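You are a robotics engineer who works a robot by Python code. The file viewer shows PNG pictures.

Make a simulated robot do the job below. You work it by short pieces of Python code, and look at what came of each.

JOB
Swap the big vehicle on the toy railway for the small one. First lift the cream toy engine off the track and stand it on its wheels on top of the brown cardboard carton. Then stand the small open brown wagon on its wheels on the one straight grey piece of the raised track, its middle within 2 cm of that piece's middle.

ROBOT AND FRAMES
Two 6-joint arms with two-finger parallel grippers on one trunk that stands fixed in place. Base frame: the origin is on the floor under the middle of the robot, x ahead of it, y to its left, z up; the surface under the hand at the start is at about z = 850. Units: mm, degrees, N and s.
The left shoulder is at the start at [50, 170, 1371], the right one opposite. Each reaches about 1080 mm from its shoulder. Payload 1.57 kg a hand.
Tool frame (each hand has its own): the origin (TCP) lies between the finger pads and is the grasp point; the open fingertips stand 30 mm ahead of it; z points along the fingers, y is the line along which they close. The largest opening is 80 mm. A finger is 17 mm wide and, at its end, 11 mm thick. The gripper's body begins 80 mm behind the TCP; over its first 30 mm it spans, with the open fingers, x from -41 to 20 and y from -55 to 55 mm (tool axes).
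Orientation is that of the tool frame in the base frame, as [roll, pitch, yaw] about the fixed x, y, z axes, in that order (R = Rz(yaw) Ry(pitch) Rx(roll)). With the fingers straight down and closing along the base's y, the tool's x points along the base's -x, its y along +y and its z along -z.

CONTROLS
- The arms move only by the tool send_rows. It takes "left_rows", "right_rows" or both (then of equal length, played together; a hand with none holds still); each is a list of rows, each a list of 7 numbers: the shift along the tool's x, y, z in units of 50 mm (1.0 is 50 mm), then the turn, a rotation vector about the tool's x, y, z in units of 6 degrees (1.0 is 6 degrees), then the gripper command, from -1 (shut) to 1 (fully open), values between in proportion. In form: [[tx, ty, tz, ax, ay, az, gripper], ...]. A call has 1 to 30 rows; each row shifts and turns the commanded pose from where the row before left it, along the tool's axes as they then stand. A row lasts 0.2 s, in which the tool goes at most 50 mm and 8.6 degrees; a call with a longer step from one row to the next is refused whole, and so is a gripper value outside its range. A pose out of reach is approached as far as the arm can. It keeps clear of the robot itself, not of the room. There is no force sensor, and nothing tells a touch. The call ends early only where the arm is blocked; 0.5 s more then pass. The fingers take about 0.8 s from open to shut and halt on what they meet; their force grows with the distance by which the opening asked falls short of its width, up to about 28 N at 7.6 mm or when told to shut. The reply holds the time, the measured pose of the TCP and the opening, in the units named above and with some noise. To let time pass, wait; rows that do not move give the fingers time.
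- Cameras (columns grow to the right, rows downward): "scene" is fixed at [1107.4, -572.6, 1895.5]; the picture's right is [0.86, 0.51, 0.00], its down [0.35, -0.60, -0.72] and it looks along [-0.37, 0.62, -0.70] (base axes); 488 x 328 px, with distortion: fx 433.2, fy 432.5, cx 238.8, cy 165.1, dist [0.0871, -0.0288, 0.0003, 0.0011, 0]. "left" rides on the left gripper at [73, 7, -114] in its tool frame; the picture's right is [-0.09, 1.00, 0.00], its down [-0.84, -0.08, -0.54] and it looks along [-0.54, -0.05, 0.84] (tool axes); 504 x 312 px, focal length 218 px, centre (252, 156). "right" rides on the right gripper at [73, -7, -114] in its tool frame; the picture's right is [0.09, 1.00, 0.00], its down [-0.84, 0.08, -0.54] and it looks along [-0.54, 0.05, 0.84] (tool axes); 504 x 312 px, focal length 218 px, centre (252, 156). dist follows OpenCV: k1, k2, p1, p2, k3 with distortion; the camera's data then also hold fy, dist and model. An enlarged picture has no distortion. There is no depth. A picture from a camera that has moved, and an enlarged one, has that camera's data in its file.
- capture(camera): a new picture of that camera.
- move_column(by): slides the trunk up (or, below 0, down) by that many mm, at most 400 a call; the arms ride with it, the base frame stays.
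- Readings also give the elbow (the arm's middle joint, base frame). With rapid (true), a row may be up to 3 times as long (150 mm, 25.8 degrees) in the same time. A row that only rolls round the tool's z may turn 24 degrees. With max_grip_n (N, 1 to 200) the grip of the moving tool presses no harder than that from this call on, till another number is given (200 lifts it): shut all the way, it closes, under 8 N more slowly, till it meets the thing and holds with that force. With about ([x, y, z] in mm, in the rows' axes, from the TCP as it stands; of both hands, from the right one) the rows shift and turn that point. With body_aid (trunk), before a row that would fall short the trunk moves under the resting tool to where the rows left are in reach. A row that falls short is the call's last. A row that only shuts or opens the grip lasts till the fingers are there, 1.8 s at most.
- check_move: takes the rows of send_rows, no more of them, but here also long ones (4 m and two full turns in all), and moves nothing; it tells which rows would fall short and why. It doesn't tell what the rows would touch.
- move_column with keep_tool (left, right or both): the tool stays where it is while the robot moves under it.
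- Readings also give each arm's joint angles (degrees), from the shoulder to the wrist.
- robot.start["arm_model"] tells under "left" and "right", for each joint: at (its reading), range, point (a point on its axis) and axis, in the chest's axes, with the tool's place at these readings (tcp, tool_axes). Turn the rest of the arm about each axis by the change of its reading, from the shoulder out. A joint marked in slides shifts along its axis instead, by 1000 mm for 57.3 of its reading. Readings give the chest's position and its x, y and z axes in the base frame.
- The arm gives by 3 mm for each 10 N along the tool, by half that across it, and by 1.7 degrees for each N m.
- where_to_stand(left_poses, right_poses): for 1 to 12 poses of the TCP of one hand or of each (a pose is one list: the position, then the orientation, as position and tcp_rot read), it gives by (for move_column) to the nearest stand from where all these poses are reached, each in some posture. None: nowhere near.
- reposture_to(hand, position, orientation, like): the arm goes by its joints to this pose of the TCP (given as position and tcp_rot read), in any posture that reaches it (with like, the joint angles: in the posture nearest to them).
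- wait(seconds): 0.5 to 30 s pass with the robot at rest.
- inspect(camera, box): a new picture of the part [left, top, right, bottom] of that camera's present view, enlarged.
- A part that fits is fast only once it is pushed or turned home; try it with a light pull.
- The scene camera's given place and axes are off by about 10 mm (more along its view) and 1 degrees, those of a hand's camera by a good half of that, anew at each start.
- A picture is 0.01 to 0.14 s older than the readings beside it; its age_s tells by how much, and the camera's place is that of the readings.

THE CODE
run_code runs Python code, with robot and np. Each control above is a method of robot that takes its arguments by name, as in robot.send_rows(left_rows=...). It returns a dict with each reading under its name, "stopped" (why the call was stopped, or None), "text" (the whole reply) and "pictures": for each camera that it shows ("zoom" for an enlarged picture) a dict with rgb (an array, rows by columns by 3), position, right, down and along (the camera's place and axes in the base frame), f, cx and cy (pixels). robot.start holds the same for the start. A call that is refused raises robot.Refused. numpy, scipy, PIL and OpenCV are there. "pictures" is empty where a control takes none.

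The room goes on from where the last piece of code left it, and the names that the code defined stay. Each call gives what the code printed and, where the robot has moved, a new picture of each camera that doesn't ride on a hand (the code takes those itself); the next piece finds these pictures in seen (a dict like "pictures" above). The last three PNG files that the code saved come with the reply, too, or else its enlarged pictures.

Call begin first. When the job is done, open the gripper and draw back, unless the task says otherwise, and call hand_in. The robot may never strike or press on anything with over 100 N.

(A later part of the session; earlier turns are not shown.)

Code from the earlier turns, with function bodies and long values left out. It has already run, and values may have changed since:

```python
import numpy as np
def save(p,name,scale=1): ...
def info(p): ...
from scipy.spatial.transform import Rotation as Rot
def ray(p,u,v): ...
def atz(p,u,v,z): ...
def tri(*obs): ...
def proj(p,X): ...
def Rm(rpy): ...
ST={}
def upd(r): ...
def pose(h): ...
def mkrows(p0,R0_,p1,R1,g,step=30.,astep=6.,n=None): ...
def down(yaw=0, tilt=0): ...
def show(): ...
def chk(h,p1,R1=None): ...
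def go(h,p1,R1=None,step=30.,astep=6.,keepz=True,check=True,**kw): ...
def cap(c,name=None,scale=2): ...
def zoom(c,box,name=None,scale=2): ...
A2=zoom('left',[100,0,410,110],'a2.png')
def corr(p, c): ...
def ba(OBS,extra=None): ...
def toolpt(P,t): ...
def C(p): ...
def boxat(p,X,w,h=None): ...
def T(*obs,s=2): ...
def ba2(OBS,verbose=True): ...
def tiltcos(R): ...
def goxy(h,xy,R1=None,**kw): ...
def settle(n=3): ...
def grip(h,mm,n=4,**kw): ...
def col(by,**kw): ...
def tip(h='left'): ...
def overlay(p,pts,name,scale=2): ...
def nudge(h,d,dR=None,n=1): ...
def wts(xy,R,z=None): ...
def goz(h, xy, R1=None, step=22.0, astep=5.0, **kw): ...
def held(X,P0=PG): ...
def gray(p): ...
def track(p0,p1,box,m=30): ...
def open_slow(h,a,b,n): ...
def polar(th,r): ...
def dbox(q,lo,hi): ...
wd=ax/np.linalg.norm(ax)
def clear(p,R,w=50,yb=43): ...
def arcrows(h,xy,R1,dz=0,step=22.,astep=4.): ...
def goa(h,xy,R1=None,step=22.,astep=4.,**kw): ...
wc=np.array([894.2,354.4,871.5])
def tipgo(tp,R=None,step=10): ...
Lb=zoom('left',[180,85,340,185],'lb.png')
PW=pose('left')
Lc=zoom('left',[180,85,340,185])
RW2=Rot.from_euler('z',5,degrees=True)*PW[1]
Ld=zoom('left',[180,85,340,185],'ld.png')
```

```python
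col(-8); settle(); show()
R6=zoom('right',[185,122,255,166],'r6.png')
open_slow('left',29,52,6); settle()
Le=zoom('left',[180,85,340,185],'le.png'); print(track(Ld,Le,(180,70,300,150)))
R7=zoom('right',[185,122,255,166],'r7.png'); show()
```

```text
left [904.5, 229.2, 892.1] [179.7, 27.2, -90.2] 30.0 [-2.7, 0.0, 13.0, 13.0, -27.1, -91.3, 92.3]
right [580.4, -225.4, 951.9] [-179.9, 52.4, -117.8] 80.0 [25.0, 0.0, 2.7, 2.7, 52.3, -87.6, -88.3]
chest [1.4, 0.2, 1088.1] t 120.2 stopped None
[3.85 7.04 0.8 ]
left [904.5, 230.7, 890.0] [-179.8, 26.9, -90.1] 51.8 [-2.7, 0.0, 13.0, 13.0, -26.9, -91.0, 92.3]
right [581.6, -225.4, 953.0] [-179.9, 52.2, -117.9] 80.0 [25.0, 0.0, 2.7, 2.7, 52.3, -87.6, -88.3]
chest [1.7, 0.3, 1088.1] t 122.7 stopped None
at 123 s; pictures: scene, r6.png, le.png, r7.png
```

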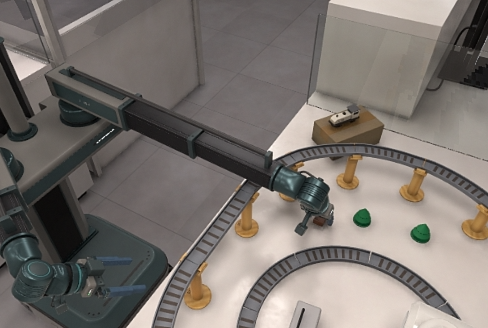

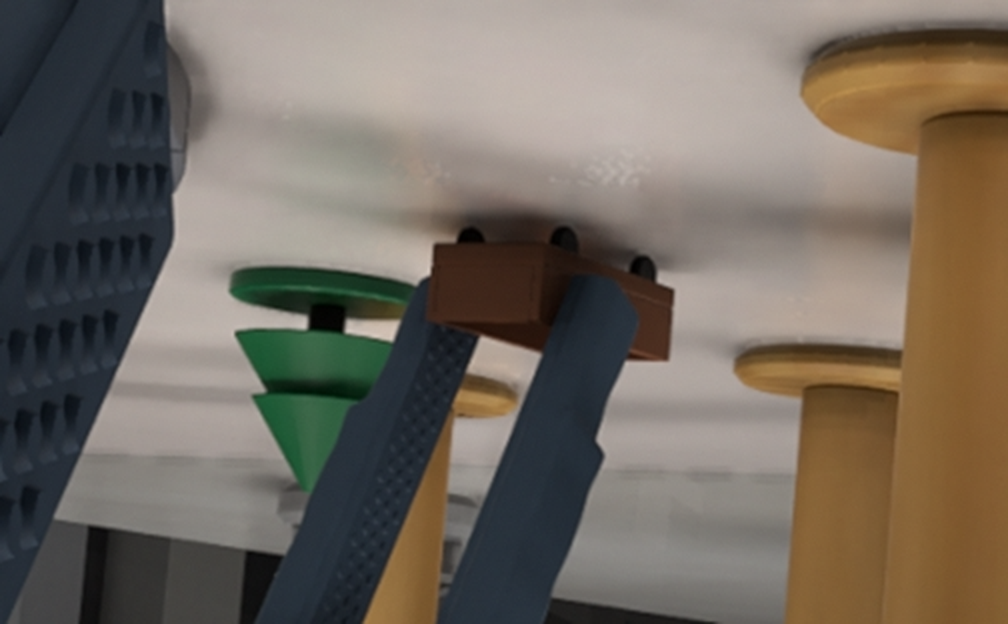

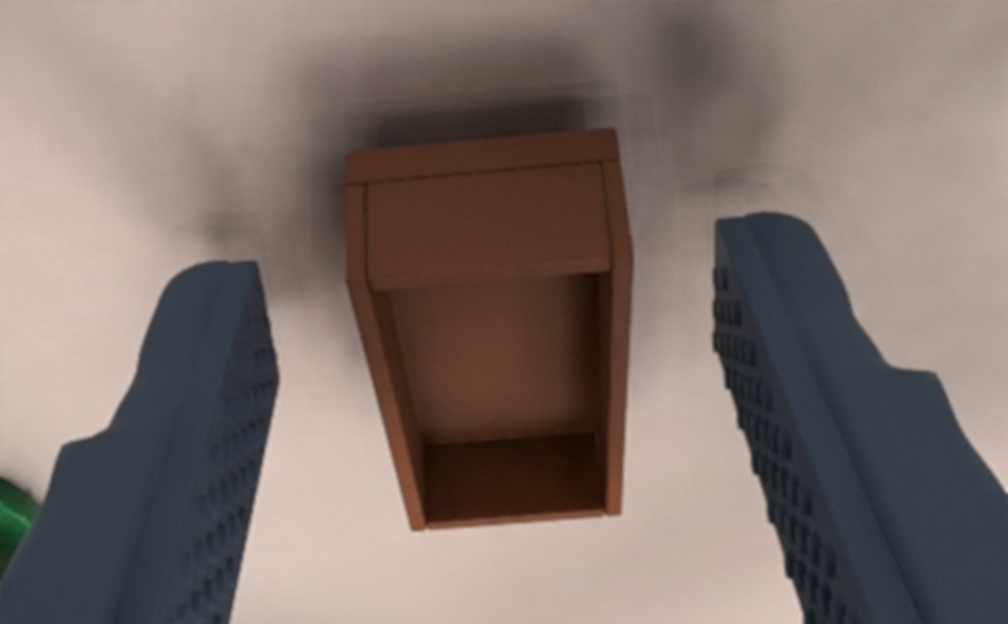

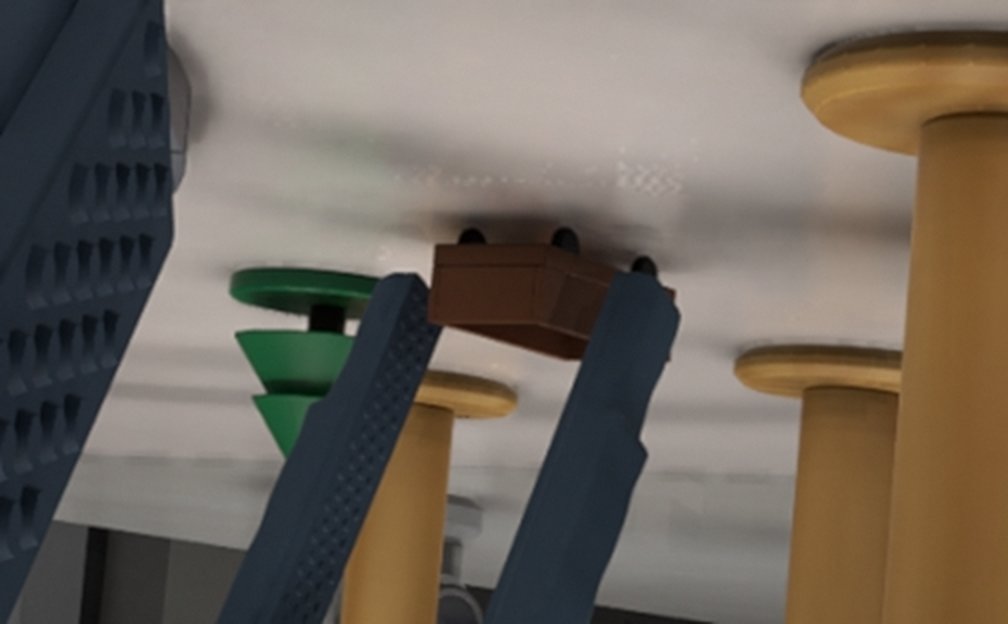

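```python
WE={k:atz(C(Le),u/2,v/2,871.5) for k,(u,v) in {'--':(633,255),'-+':(621,516),'++':(412,530),'+-':(347,281)}.items()}
wc2=np.mean(list(WE.values()),axis=0); ax=(WE['-+']+WE['++']-WE['--']-WE['+-'])/2; print(wc2,np.linalg.norm(ax),np.linalg.norm(WE['--']-WE['+-']),np.degrees(np.arctan2(ax[1],ax[0])))
col(60); settle()
RV=down(90)
rows,path=arcrows('left',wc2[:2],RV); print([min(clear(p,R,52).values()) for p,R in path],[round((p+R.apply([0,0,30]))[2]) for p,R in path])
goa('left',wc2[:2],RV); settle(); show(); print(tip())
Lf=zoom('left',[170,70,350,182],'lf.png')
R8=zoom('right',[185,105,255,149],'r8.png')
```

```text
[903.57203727 254.8488541  871.5       ] 58.76501587020635 29.732487624080896 90.02649602186574
[66, 65, 63, 61, 57, 52, 47] [917, 910, 905, 902, 899, 897, 896]
left [904.2, 254.5, 927.2] [-179.9, 0.1, -89.9] 51.8 [5.6, 0.0, 13.1, 13.1, -0.1, -89.8, 84.4]
right [581.6, -225.4, 1013.3] [-179.9, 52.3, -117.8] 80.0 [25.0, 0.0, 2.7, 2.7, 52.3, -87.6, -88.3]
chest [1.7, 0.3, 1147.7] t 126.9 stopped None
[904.25226839 254.55245108 897.20009139]
at 127 s; pictures: scene, lf.png, r8.png
```

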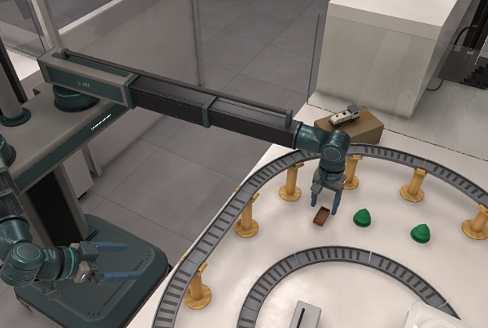

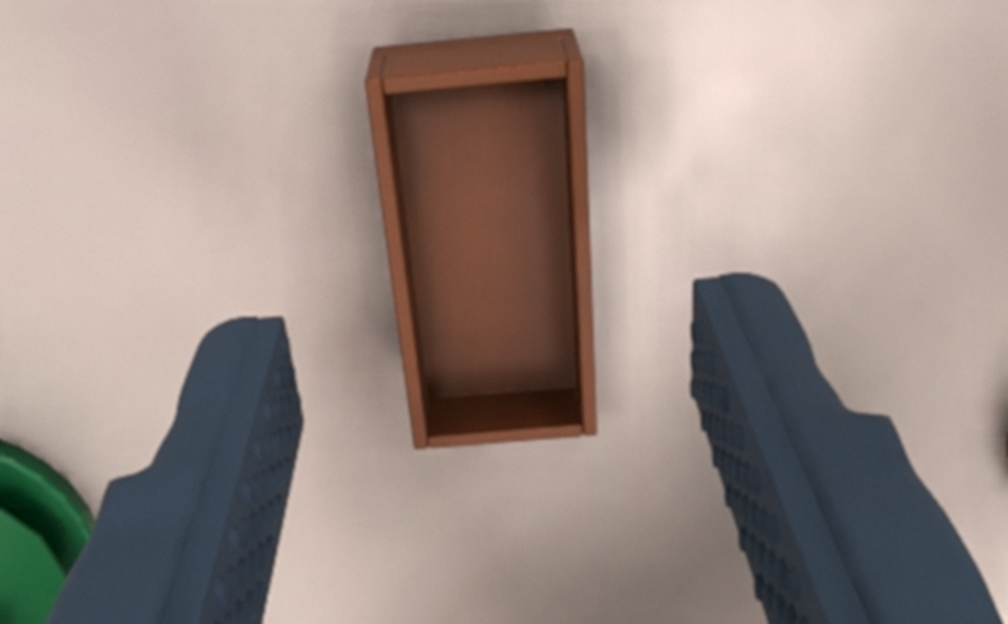

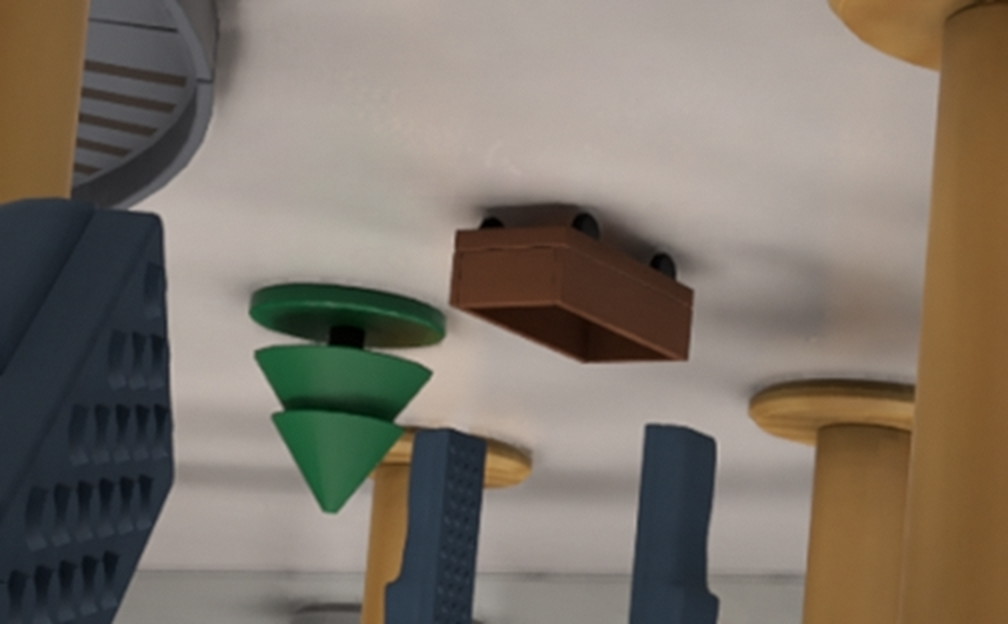

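```python
WF={k:atz(C(Lf),u/2,v/2,871.5) for k,(u,v) in {'--':(583,58),'-+':(597,435),'++':(414,449),'+-':(366,80)}.items()}
print(np.mean(list(WF.values()),axis=0),np.linalg.norm(WF['--']-WF['+-']))
col(-33.5); settle(); show(); print(tip())
grip('left',38,n=3); settle()
Lg=zoom('left',[170,80,350,192],'lg.png')
R9=zoom('right',[190,120,250,157],'r9.png')
```

```text
[903.47926978 252.45744146 871.5       ] 29.371316757824573
left [903.1, 254.1, 892.3] [-179.9, 0.1, -89.9] 51.8 [5.7, 0.0, 13.1, 13.1, -0.1, -89.8, 84.4]
right [581.0, -224.7, 979.6] [-179.9, 52.2, -117.8] 80.0 [25.0, 0.0, 2.7, 2.7, 52.2, -87.6, -88.3]
chest [1.4, 0.1, 1116.2] t 128.5 stopped None
[903.15226839 254.15245108 862.30009139]
at 131 s; pictures: scene, lg.png, r9.png
```

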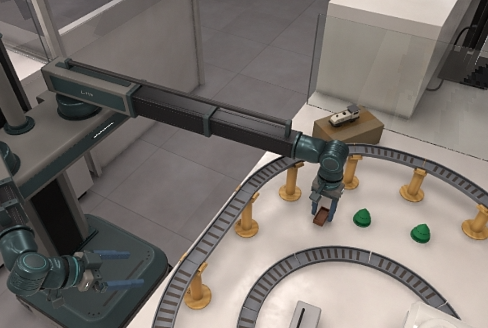

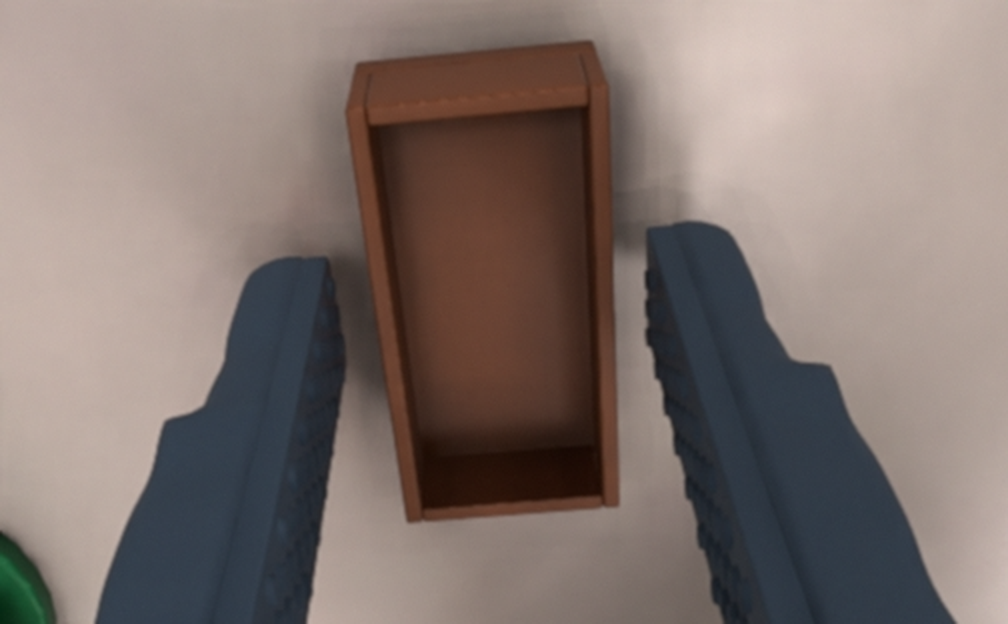

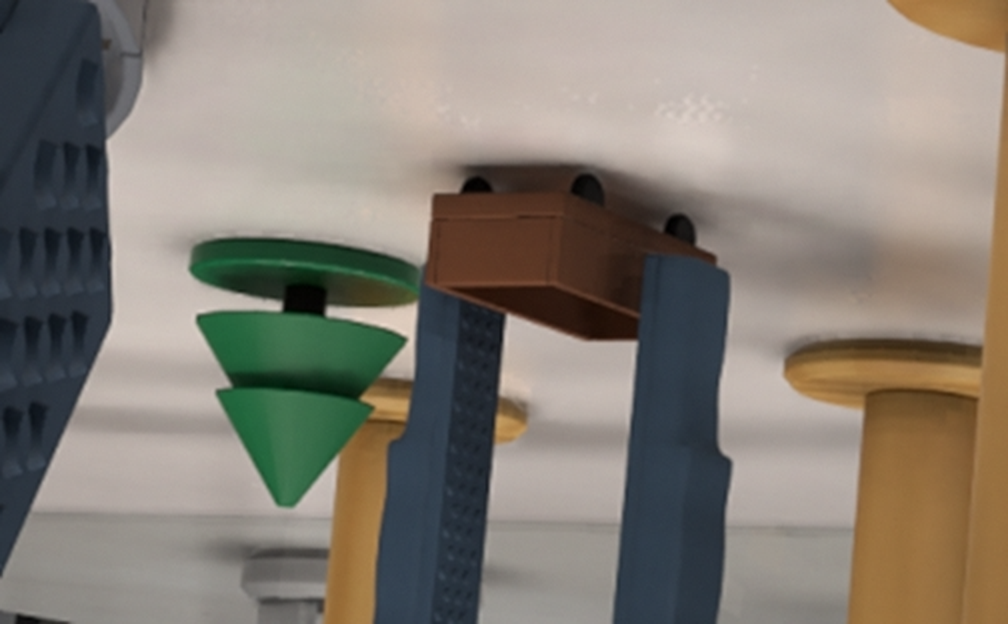

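```python
col(2); settle()
grip('left',0,n=6,max_grip_n=10); settle(); show()
zs=[]
for i in range(3): upd(robot.wait(seconds=0.5)); zs.append(ST['left_position'])
PW=(np.mean(zs,axis=0),pose('left')[1]); print(PW[0])
Lh=zoom('left',[170,80,350,192])
R10=zoom('right',[190,120,250,157],'r10.png')
col(20); settle(); show()
Li=zoom('left',[170,80,350,192],'li.png'); print(track(Lh,Li,(185,30,300,120)))
R11=zoom('right',[190,120,250,157],'r11.png')
```

```text
left [902.9, 253.6, 894.6] [179.6, 0.0, -89.9] 29.3 [5.7, 0.0, 13.1, 13.1, 0.0, -90.3, 84.4]
right [581.5, -225.6, 979.9] [-179.9, 52.3, -117.8] 80.0 [25.0, 0.0, 2.7, 2.7, 52.3, -87.6, -88.3]
chest [0.9, 0.3, 1116.2] t 136.6 stopped None
[902.9 253.7 894.6]
left [905.2, 253.9, 915.5] [179.6, 0.0, -89.9] 29.3 [5.7, 0.0, 13.1, 13.1, 0.0, -90.3, 84.4]
right [582.4, -225.9, 1001.0] [-179.9, 52.2, -117.8] 80.0 [25.0, 0.0, 2.7, 2.7, 52.2, -87.5, -88.3]
chest [1.4, 0.5, 1136.6] t 139.6 stopped None
[-0.04 -0.02  0.99]
at 140 s; pictures: scene, r10.png, li.png, r11.png
```

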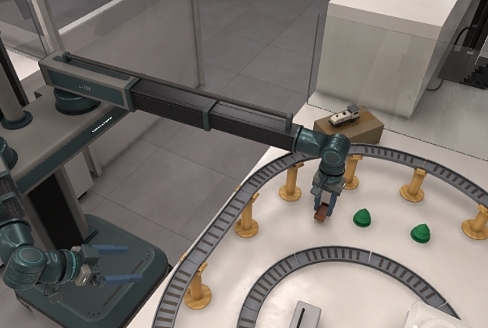

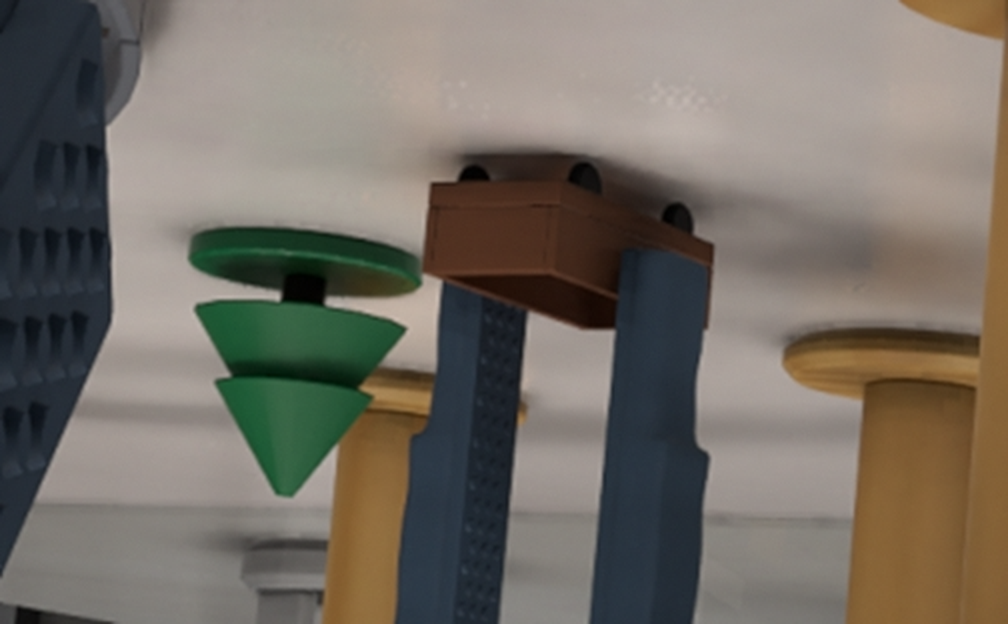

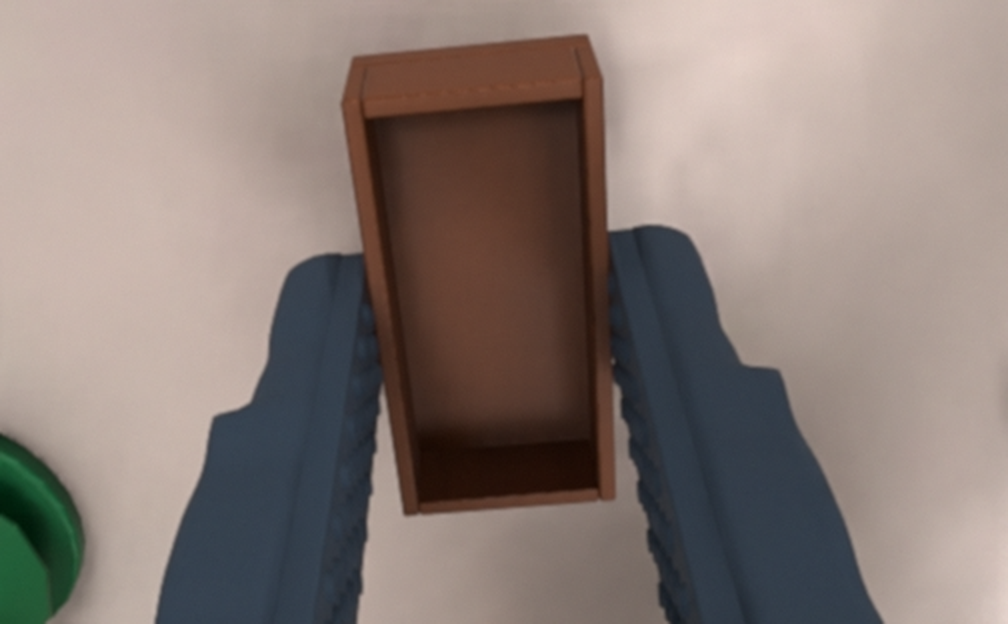

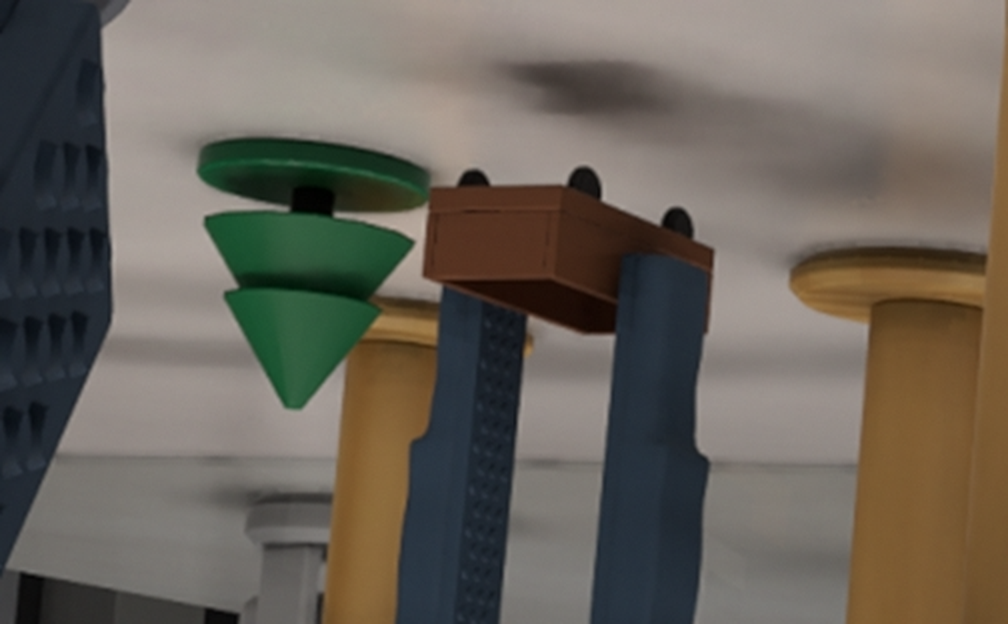

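```python
col(190); settle(); show()
RP=down(90.6)
goa('left',[815,118],RP); goa('left',[728,-19],RP); settle(); show()
L16=cap('left','l16.png'); 
Lj=zoom('left',[170,80,350,192]); print(track(Lh,Lj,(185,30,300,120)))
R12=cap('right','r12.png')
SZ=zoom('scene',[160,160,290,280],'sz.png')
```

```text
left [905.9, 253.9, 1105.3] [179.6, 0.0, -89.9] 29.3 [5.7, 0.0, 13.1, 13.1, 0.0, -90.3, 84.4]
right [582.3, -226.7, 1190.5] [-179.9, 52.3, -117.9] 80.0 [25.0, 0.0, 2.7, 2.7, 52.3, -87.6, -88.3]
chest [2.5, -0.4, 1326.5] t 142.8 stopped None
left [728.3, -17.3, 1104.6] [-179.9, 0.0, -89.5] 29.3 [-15.4, 0.0, 8.6, 8.6, 0.0, -89.9, 105.9]
right [582.3, -225.1, 1191.4] [-179.9, 52.3, -117.9] 80.0 [25.0, 0.0, 2.7, 2.7, 52.3, -87.6, -88.3]
chest [1.7, -0.6, 1326.4] t 147.5 stopped None
[0.3  0.43 0.74]
at 148 s; pictures: scene, l16.png, r12.png, sz.png
```

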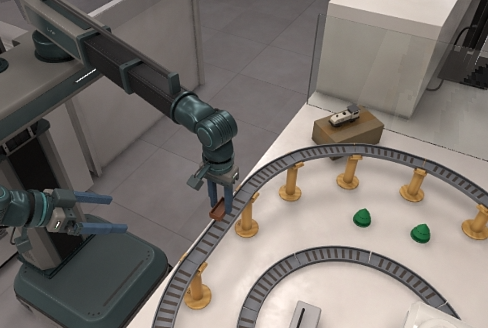

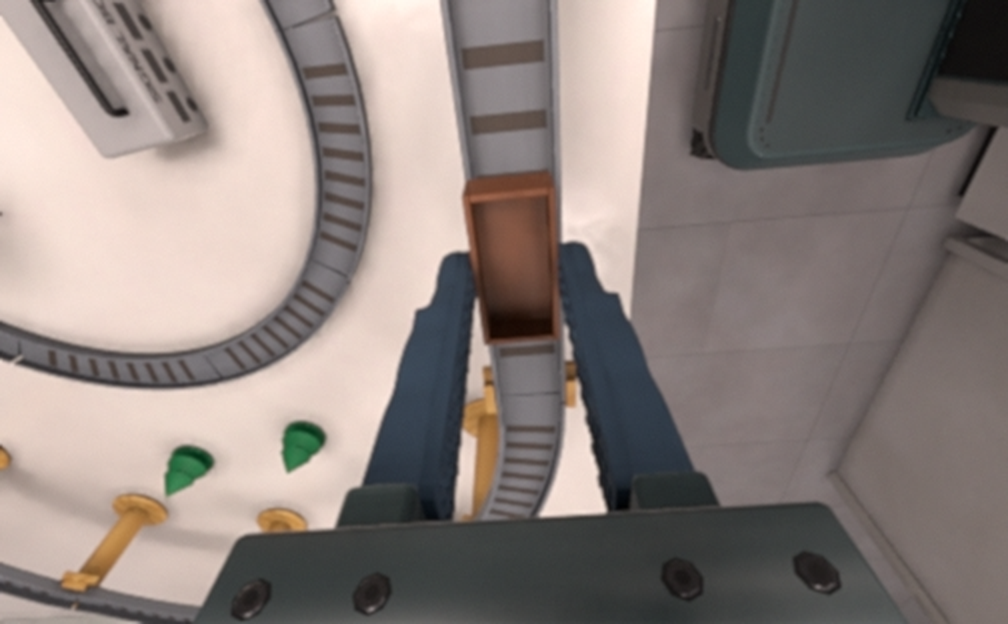

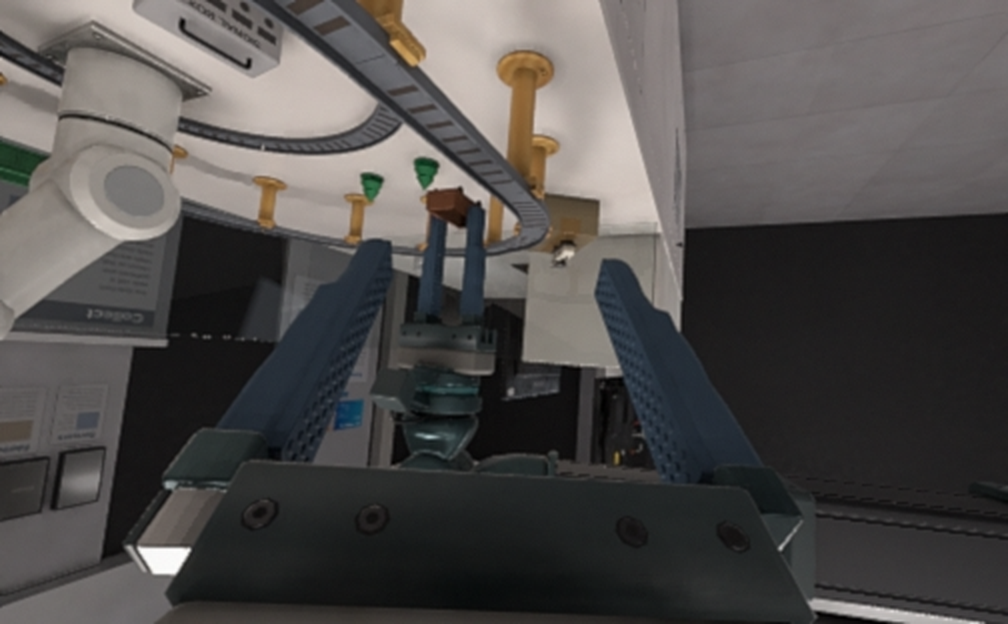

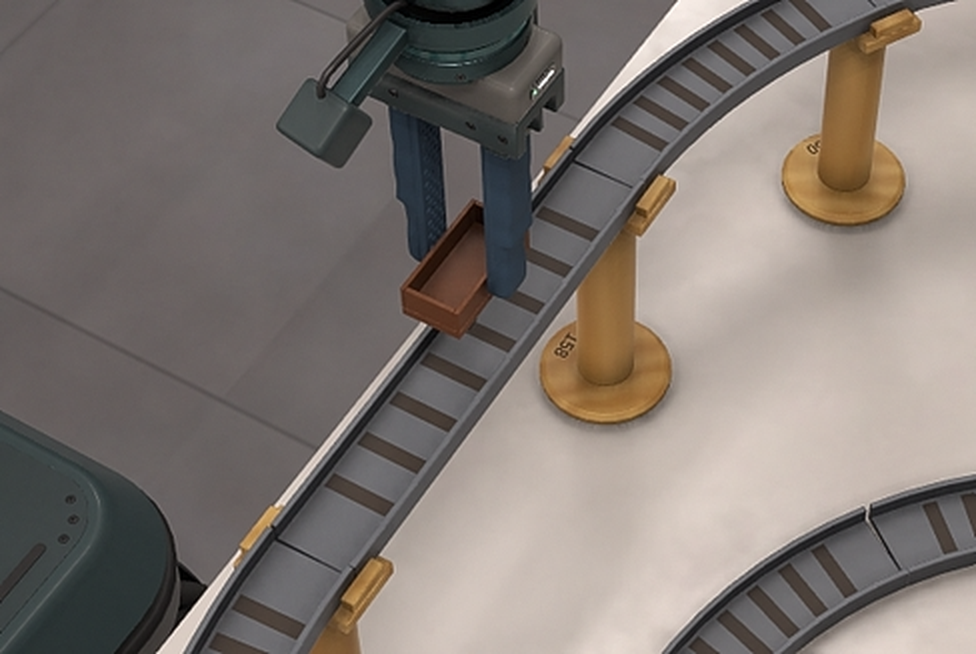

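```python
col(-36); settle(); show()
Lk=zoom('left',[150,0,370,230],'lk.png'); info(Lk)
Lk2=zoom('left',[200,0,320,110],'lk2.png')
Lk3=zoom('left',[215,155,315,230],'lk3.png')
```

```text
left [728.0, -18.0, 1069.4] [-179.9, 0.0, -89.5] 29.3 [-15.5, 0.0, 8.6, 8.6, 0.0, -89.9, 105.9]
right [581.7, -226.8, 1154.3] [-179.9, 52.2, -117.9] 80.0 [24.9, 0.0, 2.7, 2.7, 52.2, -87.5, -88.3]
chest [1.4, 0.0, 1290.0] t 149.1 stopped None
{'position': [722.6, -92.2, 1184.1], 'right': [-0.9965, 0.0826, -0.0018], 'down': [0.0686, 0.8382, 0.541], 'along': [0.0462, 0.5391, -0.841], 'f': 295.4, 'cx': 241.1, 'cy': 211.6, 'age_s': 0.014}
at 149 s; pictures: scene, lk.png, lk2.png, lk3.png
```

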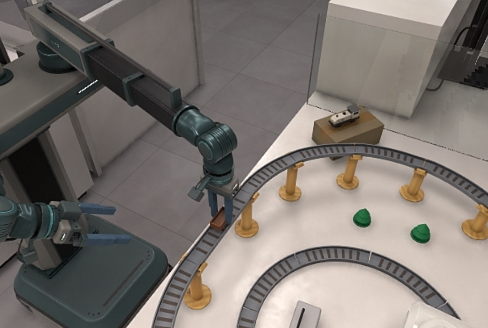

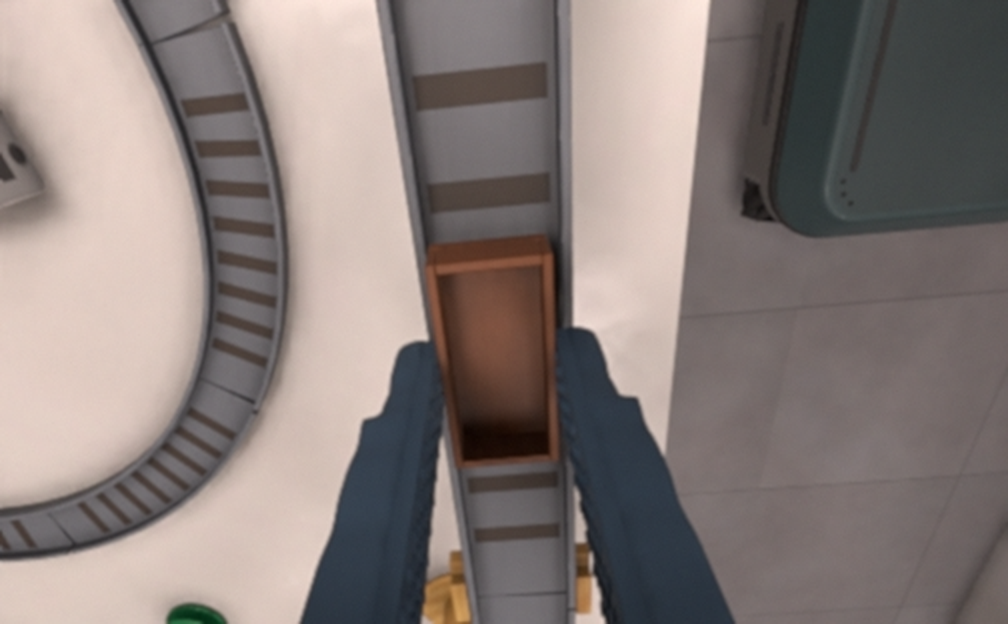

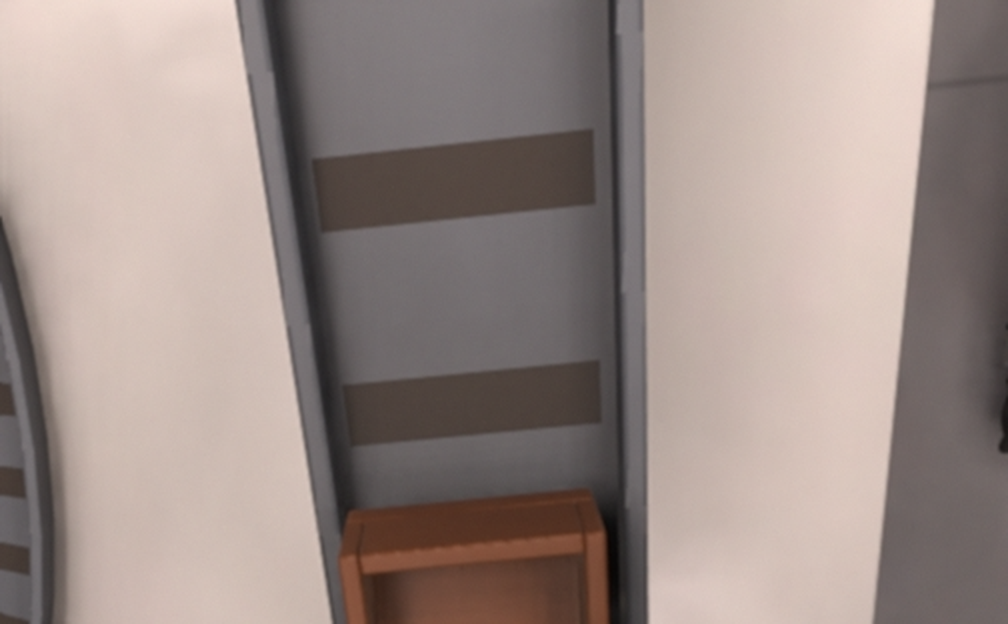

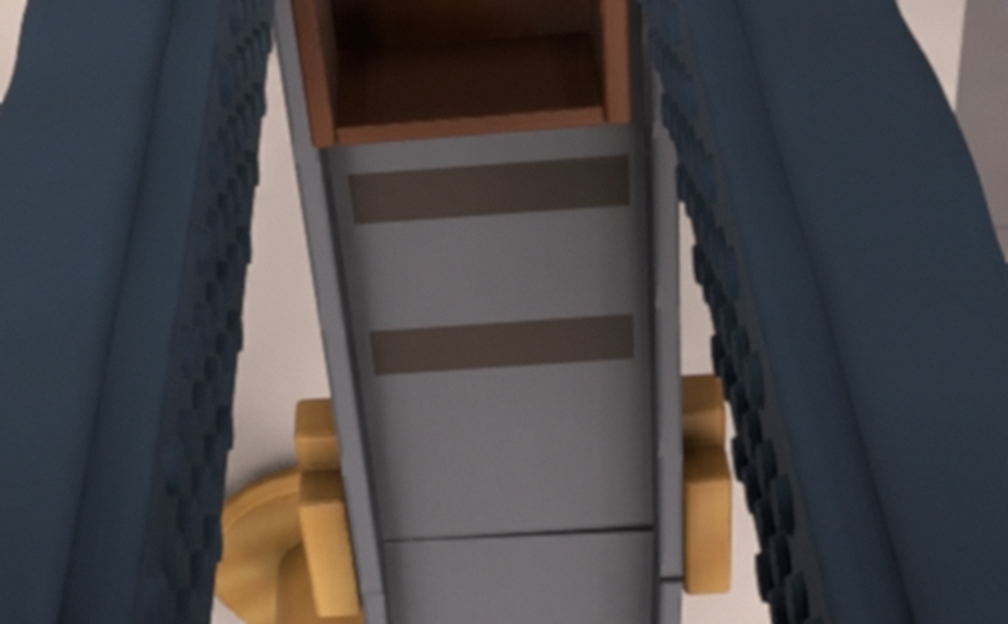

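```python
S={'s1':(Lk2,[(313,159),(593,129),(595,204),(323,233)]),'s2':(Lk2,[(343,385),(599,361),(601,422),(352,446)]),'s7':(Lk3,[(349,175),(629,156),(630,205),(355,224)]),'s8':(Lk3,[(370,332),(633,315),(633,358),(375,375)])}
print('s1',T((Lk2,*np.mean(S['s1'][1],axis=0)),(A2,218,172)),'s7',T((Lk3,*np.mean(S['s7'][1],axis=0)),(A2,703,119)),'s8',T((Lk3,*np.mean(S['s8'][1],axis=0)),(A2,788,109)))
for z in (1005,1007.5,1010):
    sc={k:np.array([atz(C(P),u/2,v/2,z) for u,v in uv]) for k,(P,uv) in S.items()}
    print(z,{k:(v.mean(0)[:2].round(1).tolist(),round(float(np.linalg.norm(v[0]-v[1])),1)) for k,v in sc.items()},np.mean([v.mean(0) for v in sc.values()],axis=0).round(1))
zt=np.array(Lk2['position'])[2]-114-22.5
wn=[atz(C(Lk2),u/2,v/2,zt) for u,v in [(341,556),(606,529)]]; wf=[atz(C(Lk3),u/2,v/2,zt) for u,v in [(315,148),(630,122)]]
print(np.round(wn,1),np.round(wf,1),np.mean(wn+wf,axis=0))
print('joint',atz(C(Lk3),519/2,534/2,1007.5))
```

```text
s1 (array([ 724.3,  -86.2, 1068.1]), [3.0, 3.0]) s7 (array([ 726.9,   46.6, 1009.3]), [0.1, 0.1]) s8 (array([ 726.8,   72.8, 1008.6]), [0.0, 0.0])
1005 {'s1': ([728.0, -82.0], 34.7), 's2': ([727.9, -55.5], 34.6), 's7': ([727.0, 50.0], 34.6), 's8': ([726.8, 76.2], 34.5)} [ 727.4   -2.8 1005. ]
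1007.5 {'s1': ([728.0, -82.2], 34.2), 's2': ([727.8, -56.0], 34.1), 's7': ([727.0, 48.0], 34.1), 's8': ([726.8, 73.9], 34.1)} [ 727.4   -4.1 1007.5]
1010 {'s1': ([728.0, -82.3], 33.7), 's2': ([727.8, -56.5], 33.7), 's7': ([726.9, 46.0], 33.6), 's8': ([726.8, 71.5], 33.6)} [ 727.4   -5.3 1010. ]
[[ 743.3  -49.5 1047.6]
 [ 714.   -50.  1047.6]] [[ 742.7    9.7 1047.6]
 [ 713.5    9.  1047.6]] [ 728.35818353  -20.18950788 1047.6       ]
joint [ 726.36979272  110.07038919 1007.5       ]
at 149 s; pictures: none, as the robot has not moved
```

```python
nudge('left',[-0.8,2,0]); col(-12); settle(); show()
BX2=[195,195,245,240]
Q0=zoom('scene',BX2,'q0.png'); H0=zoom('left',[170,80,350,192],'h0.png')
R13=cap('right'); uv=proj(R13,[728,-18,1020]); RB=[int(uv[0])-45,int(uv[1])-30,int(uv[0])+45,int(uv[1])+26]
R14=zoom('right',RB,'r14.png')
```

```text
left [728.6, -16.0, 1058.2] [-179.9, 0.0, -89.5] 29.3 [-15.3, 0.0, 8.6, 8.6, 0.0, -89.9, 105.8]
right [582.2, -226.1, 1143.0] [-179.9, 52.2, -117.9] 80.0 [25.0, 0.0, 2.7, 2.7, 52.2, -87.6, -88.3]
chest [2.7, -1.6, 1278.9] t 151.0 stopped None
at 151 s; pictures: scene, q0.png, h0.png, r14.png
```

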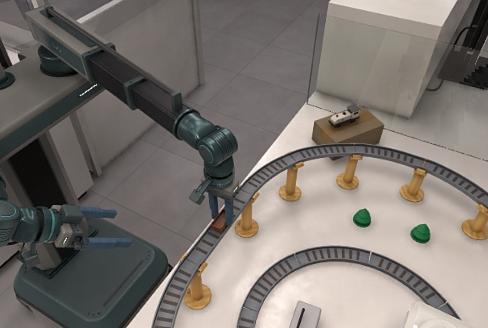

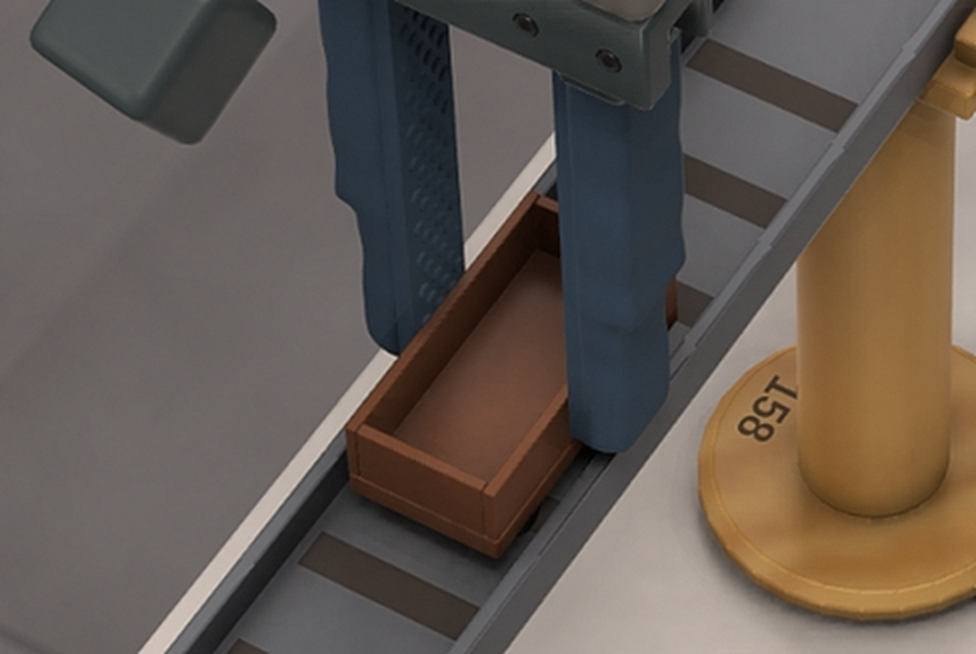

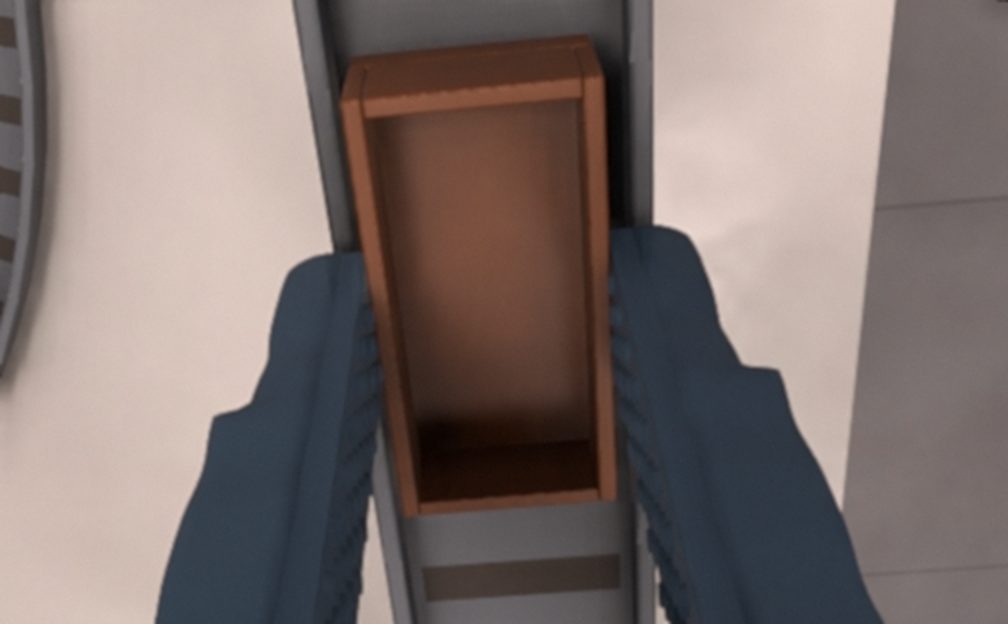

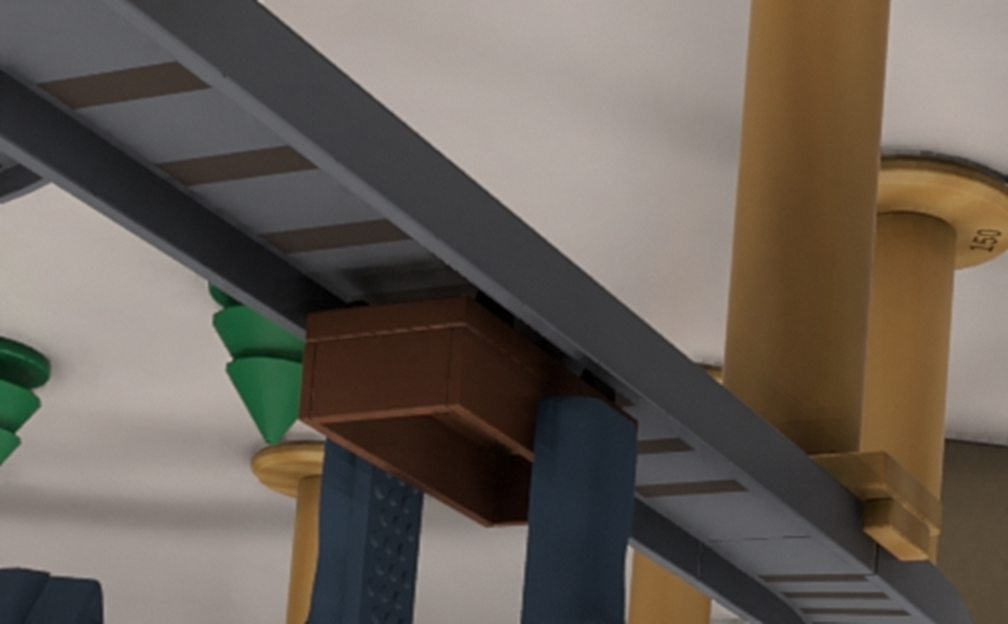

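```python
prev=0
for i in range(4):
    col(-1.5); settle()
    Q=zoom('scene',BX2); H=zoom('left',[170,80,350,192]); Rr_=zoom('right',RB)
    a=track(Q0,Q,(178,212,250,268)); tk=track(Q0,Q,(345,15,470,100)); rr=track(R14,Rr_,(158,162,250,225))
    print(i,ST['left_position'],'wagon',a,'track',tk,'vs right cam',rr,'inhand',track(H0,H,(185,30,300,120)))
    if i>0 and a[1]-prev<1.5: break
    prev=a[1]
save(Q,'q1.png',2); save(Rr_,'r15.png',2)
```

```text
0 [727.9, -16.7, 1057.0] wagon [-0.96  3.    0.99] track [-0.02  0.02  1.  ] vs right cam [-0.26 -1.8   0.96] inhand [-0.02  0.07  1.  ]
1 [727.1, -15.8, 1054.9] wagon [-0.64  3.01  0.98] track [0.   0.02 1.  ] vs right cam [-1.38  1.83  0.97] inhand [0.32 1.46 0.98]
at 154 s; pictures: scene, q1.png, r15.png
```

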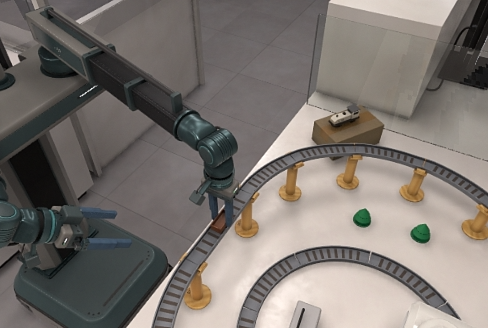

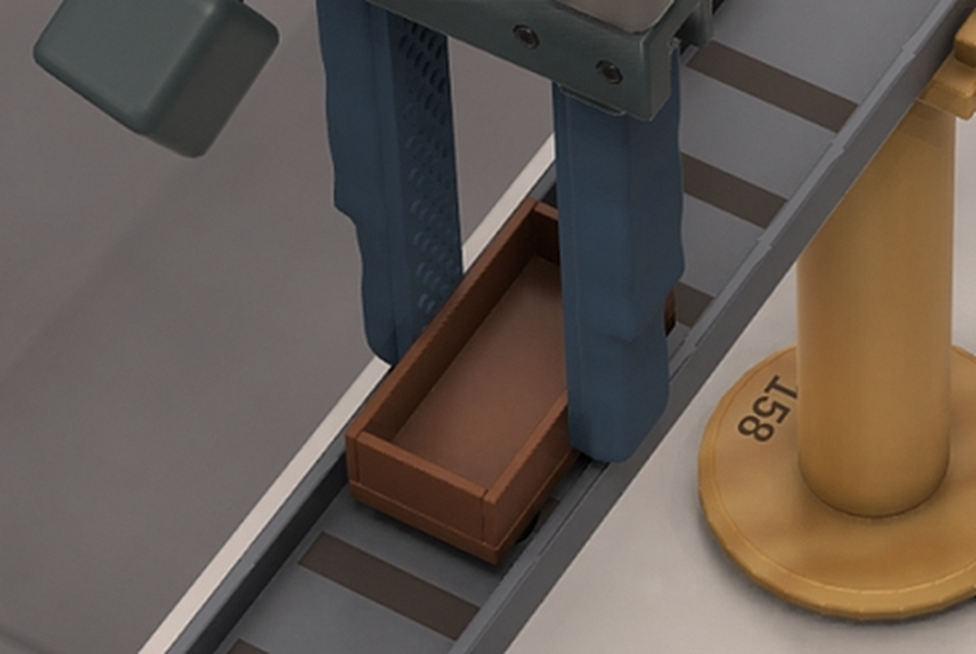

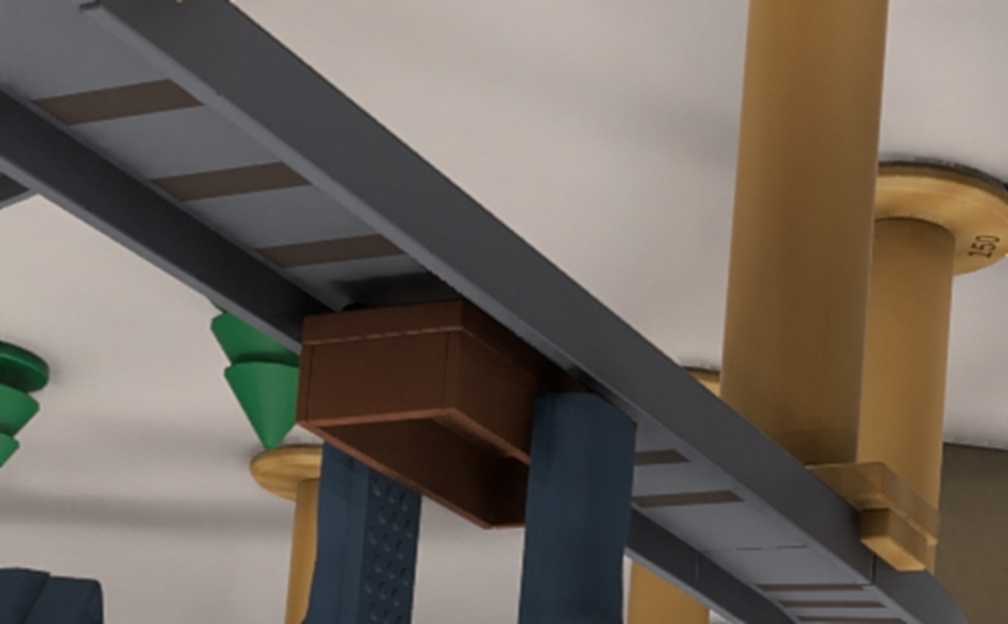

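```python
open_slow('left',28,54,8); settle()
Q2=zoom('scene',BX2); print(track(Q,Q2,(178,215,250,270)),track(Q0,Q2,(345,15,470,100)))
col(25); col(70); grip('left',80,n=3); settle(); show()
Q3=zoom('scene',BX2,'q3.png'); print(track(Q2,Q3,(178,215,250,270)),track(Q0,Q3,(345,15,470,100)))
goa('left',[770,-18],down(0),astep=6); settle(); show()
F1=zoom('left',[70,0,440,150],'f1.png'); info(F1)
R16=cap('right'); uv=proj(R16,[728,-18,1020]); R17=zoom('right',[int(uv[0])-45,int(uv[1])-30,int(uv[0])+45,int(uv[1])+26],'r17.png')
```

```text
[ 0.24 -0.23  0.98] [ 0.35 -0.06  0.75]
left [726.8, -15.3, 1149.7] [-179.9, 0.1, -89.0] 80.0 [-15.3, 0.0, 8.6, 8.6, -0.1, -89.8, 106.2]
right [582.9, -225.9, 1234.2] [-179.9, 52.4, -117.9] 80.0 [25.0, 0.0, 2.7, 2.7, 52.3, -87.5, -88.3]
chest [1.6, -1.5, 1370.5] t 161.6 stopped None
[0.03 0.02 0.99] [0.27 0.13 0.64]
left [770.7, -18.6, 1150.8] [-179.9, 0.1, 179.8] 80.0 [-14.7, 0.0, 9.8, 9.8, -0.1, -89.7, 14.5]
right [582.9, -225.9, 1234.2] [-179.9, 52.4, -117.9] 80.0 [25.0, 0.0, 2.7, 2.7, 52.3, -87.6, -88.3]
chest [1.7, -1.5, 1370.5] t 166.0 stopped None
{'position': [698.7, -12.7, 1264.0], 'right': [0.095, 0.9955, 0.0006], 'down': [0.8346, -0.0799, 0.545], 'along': [0.5425, -0.0513, -0.8385], 'f': 296.7, 'cx': 247.9, 'cy': 212.5, 'age_s': 0.024}
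at 166 s; pictures: scene, q3.png, f1.png, r17.png
```

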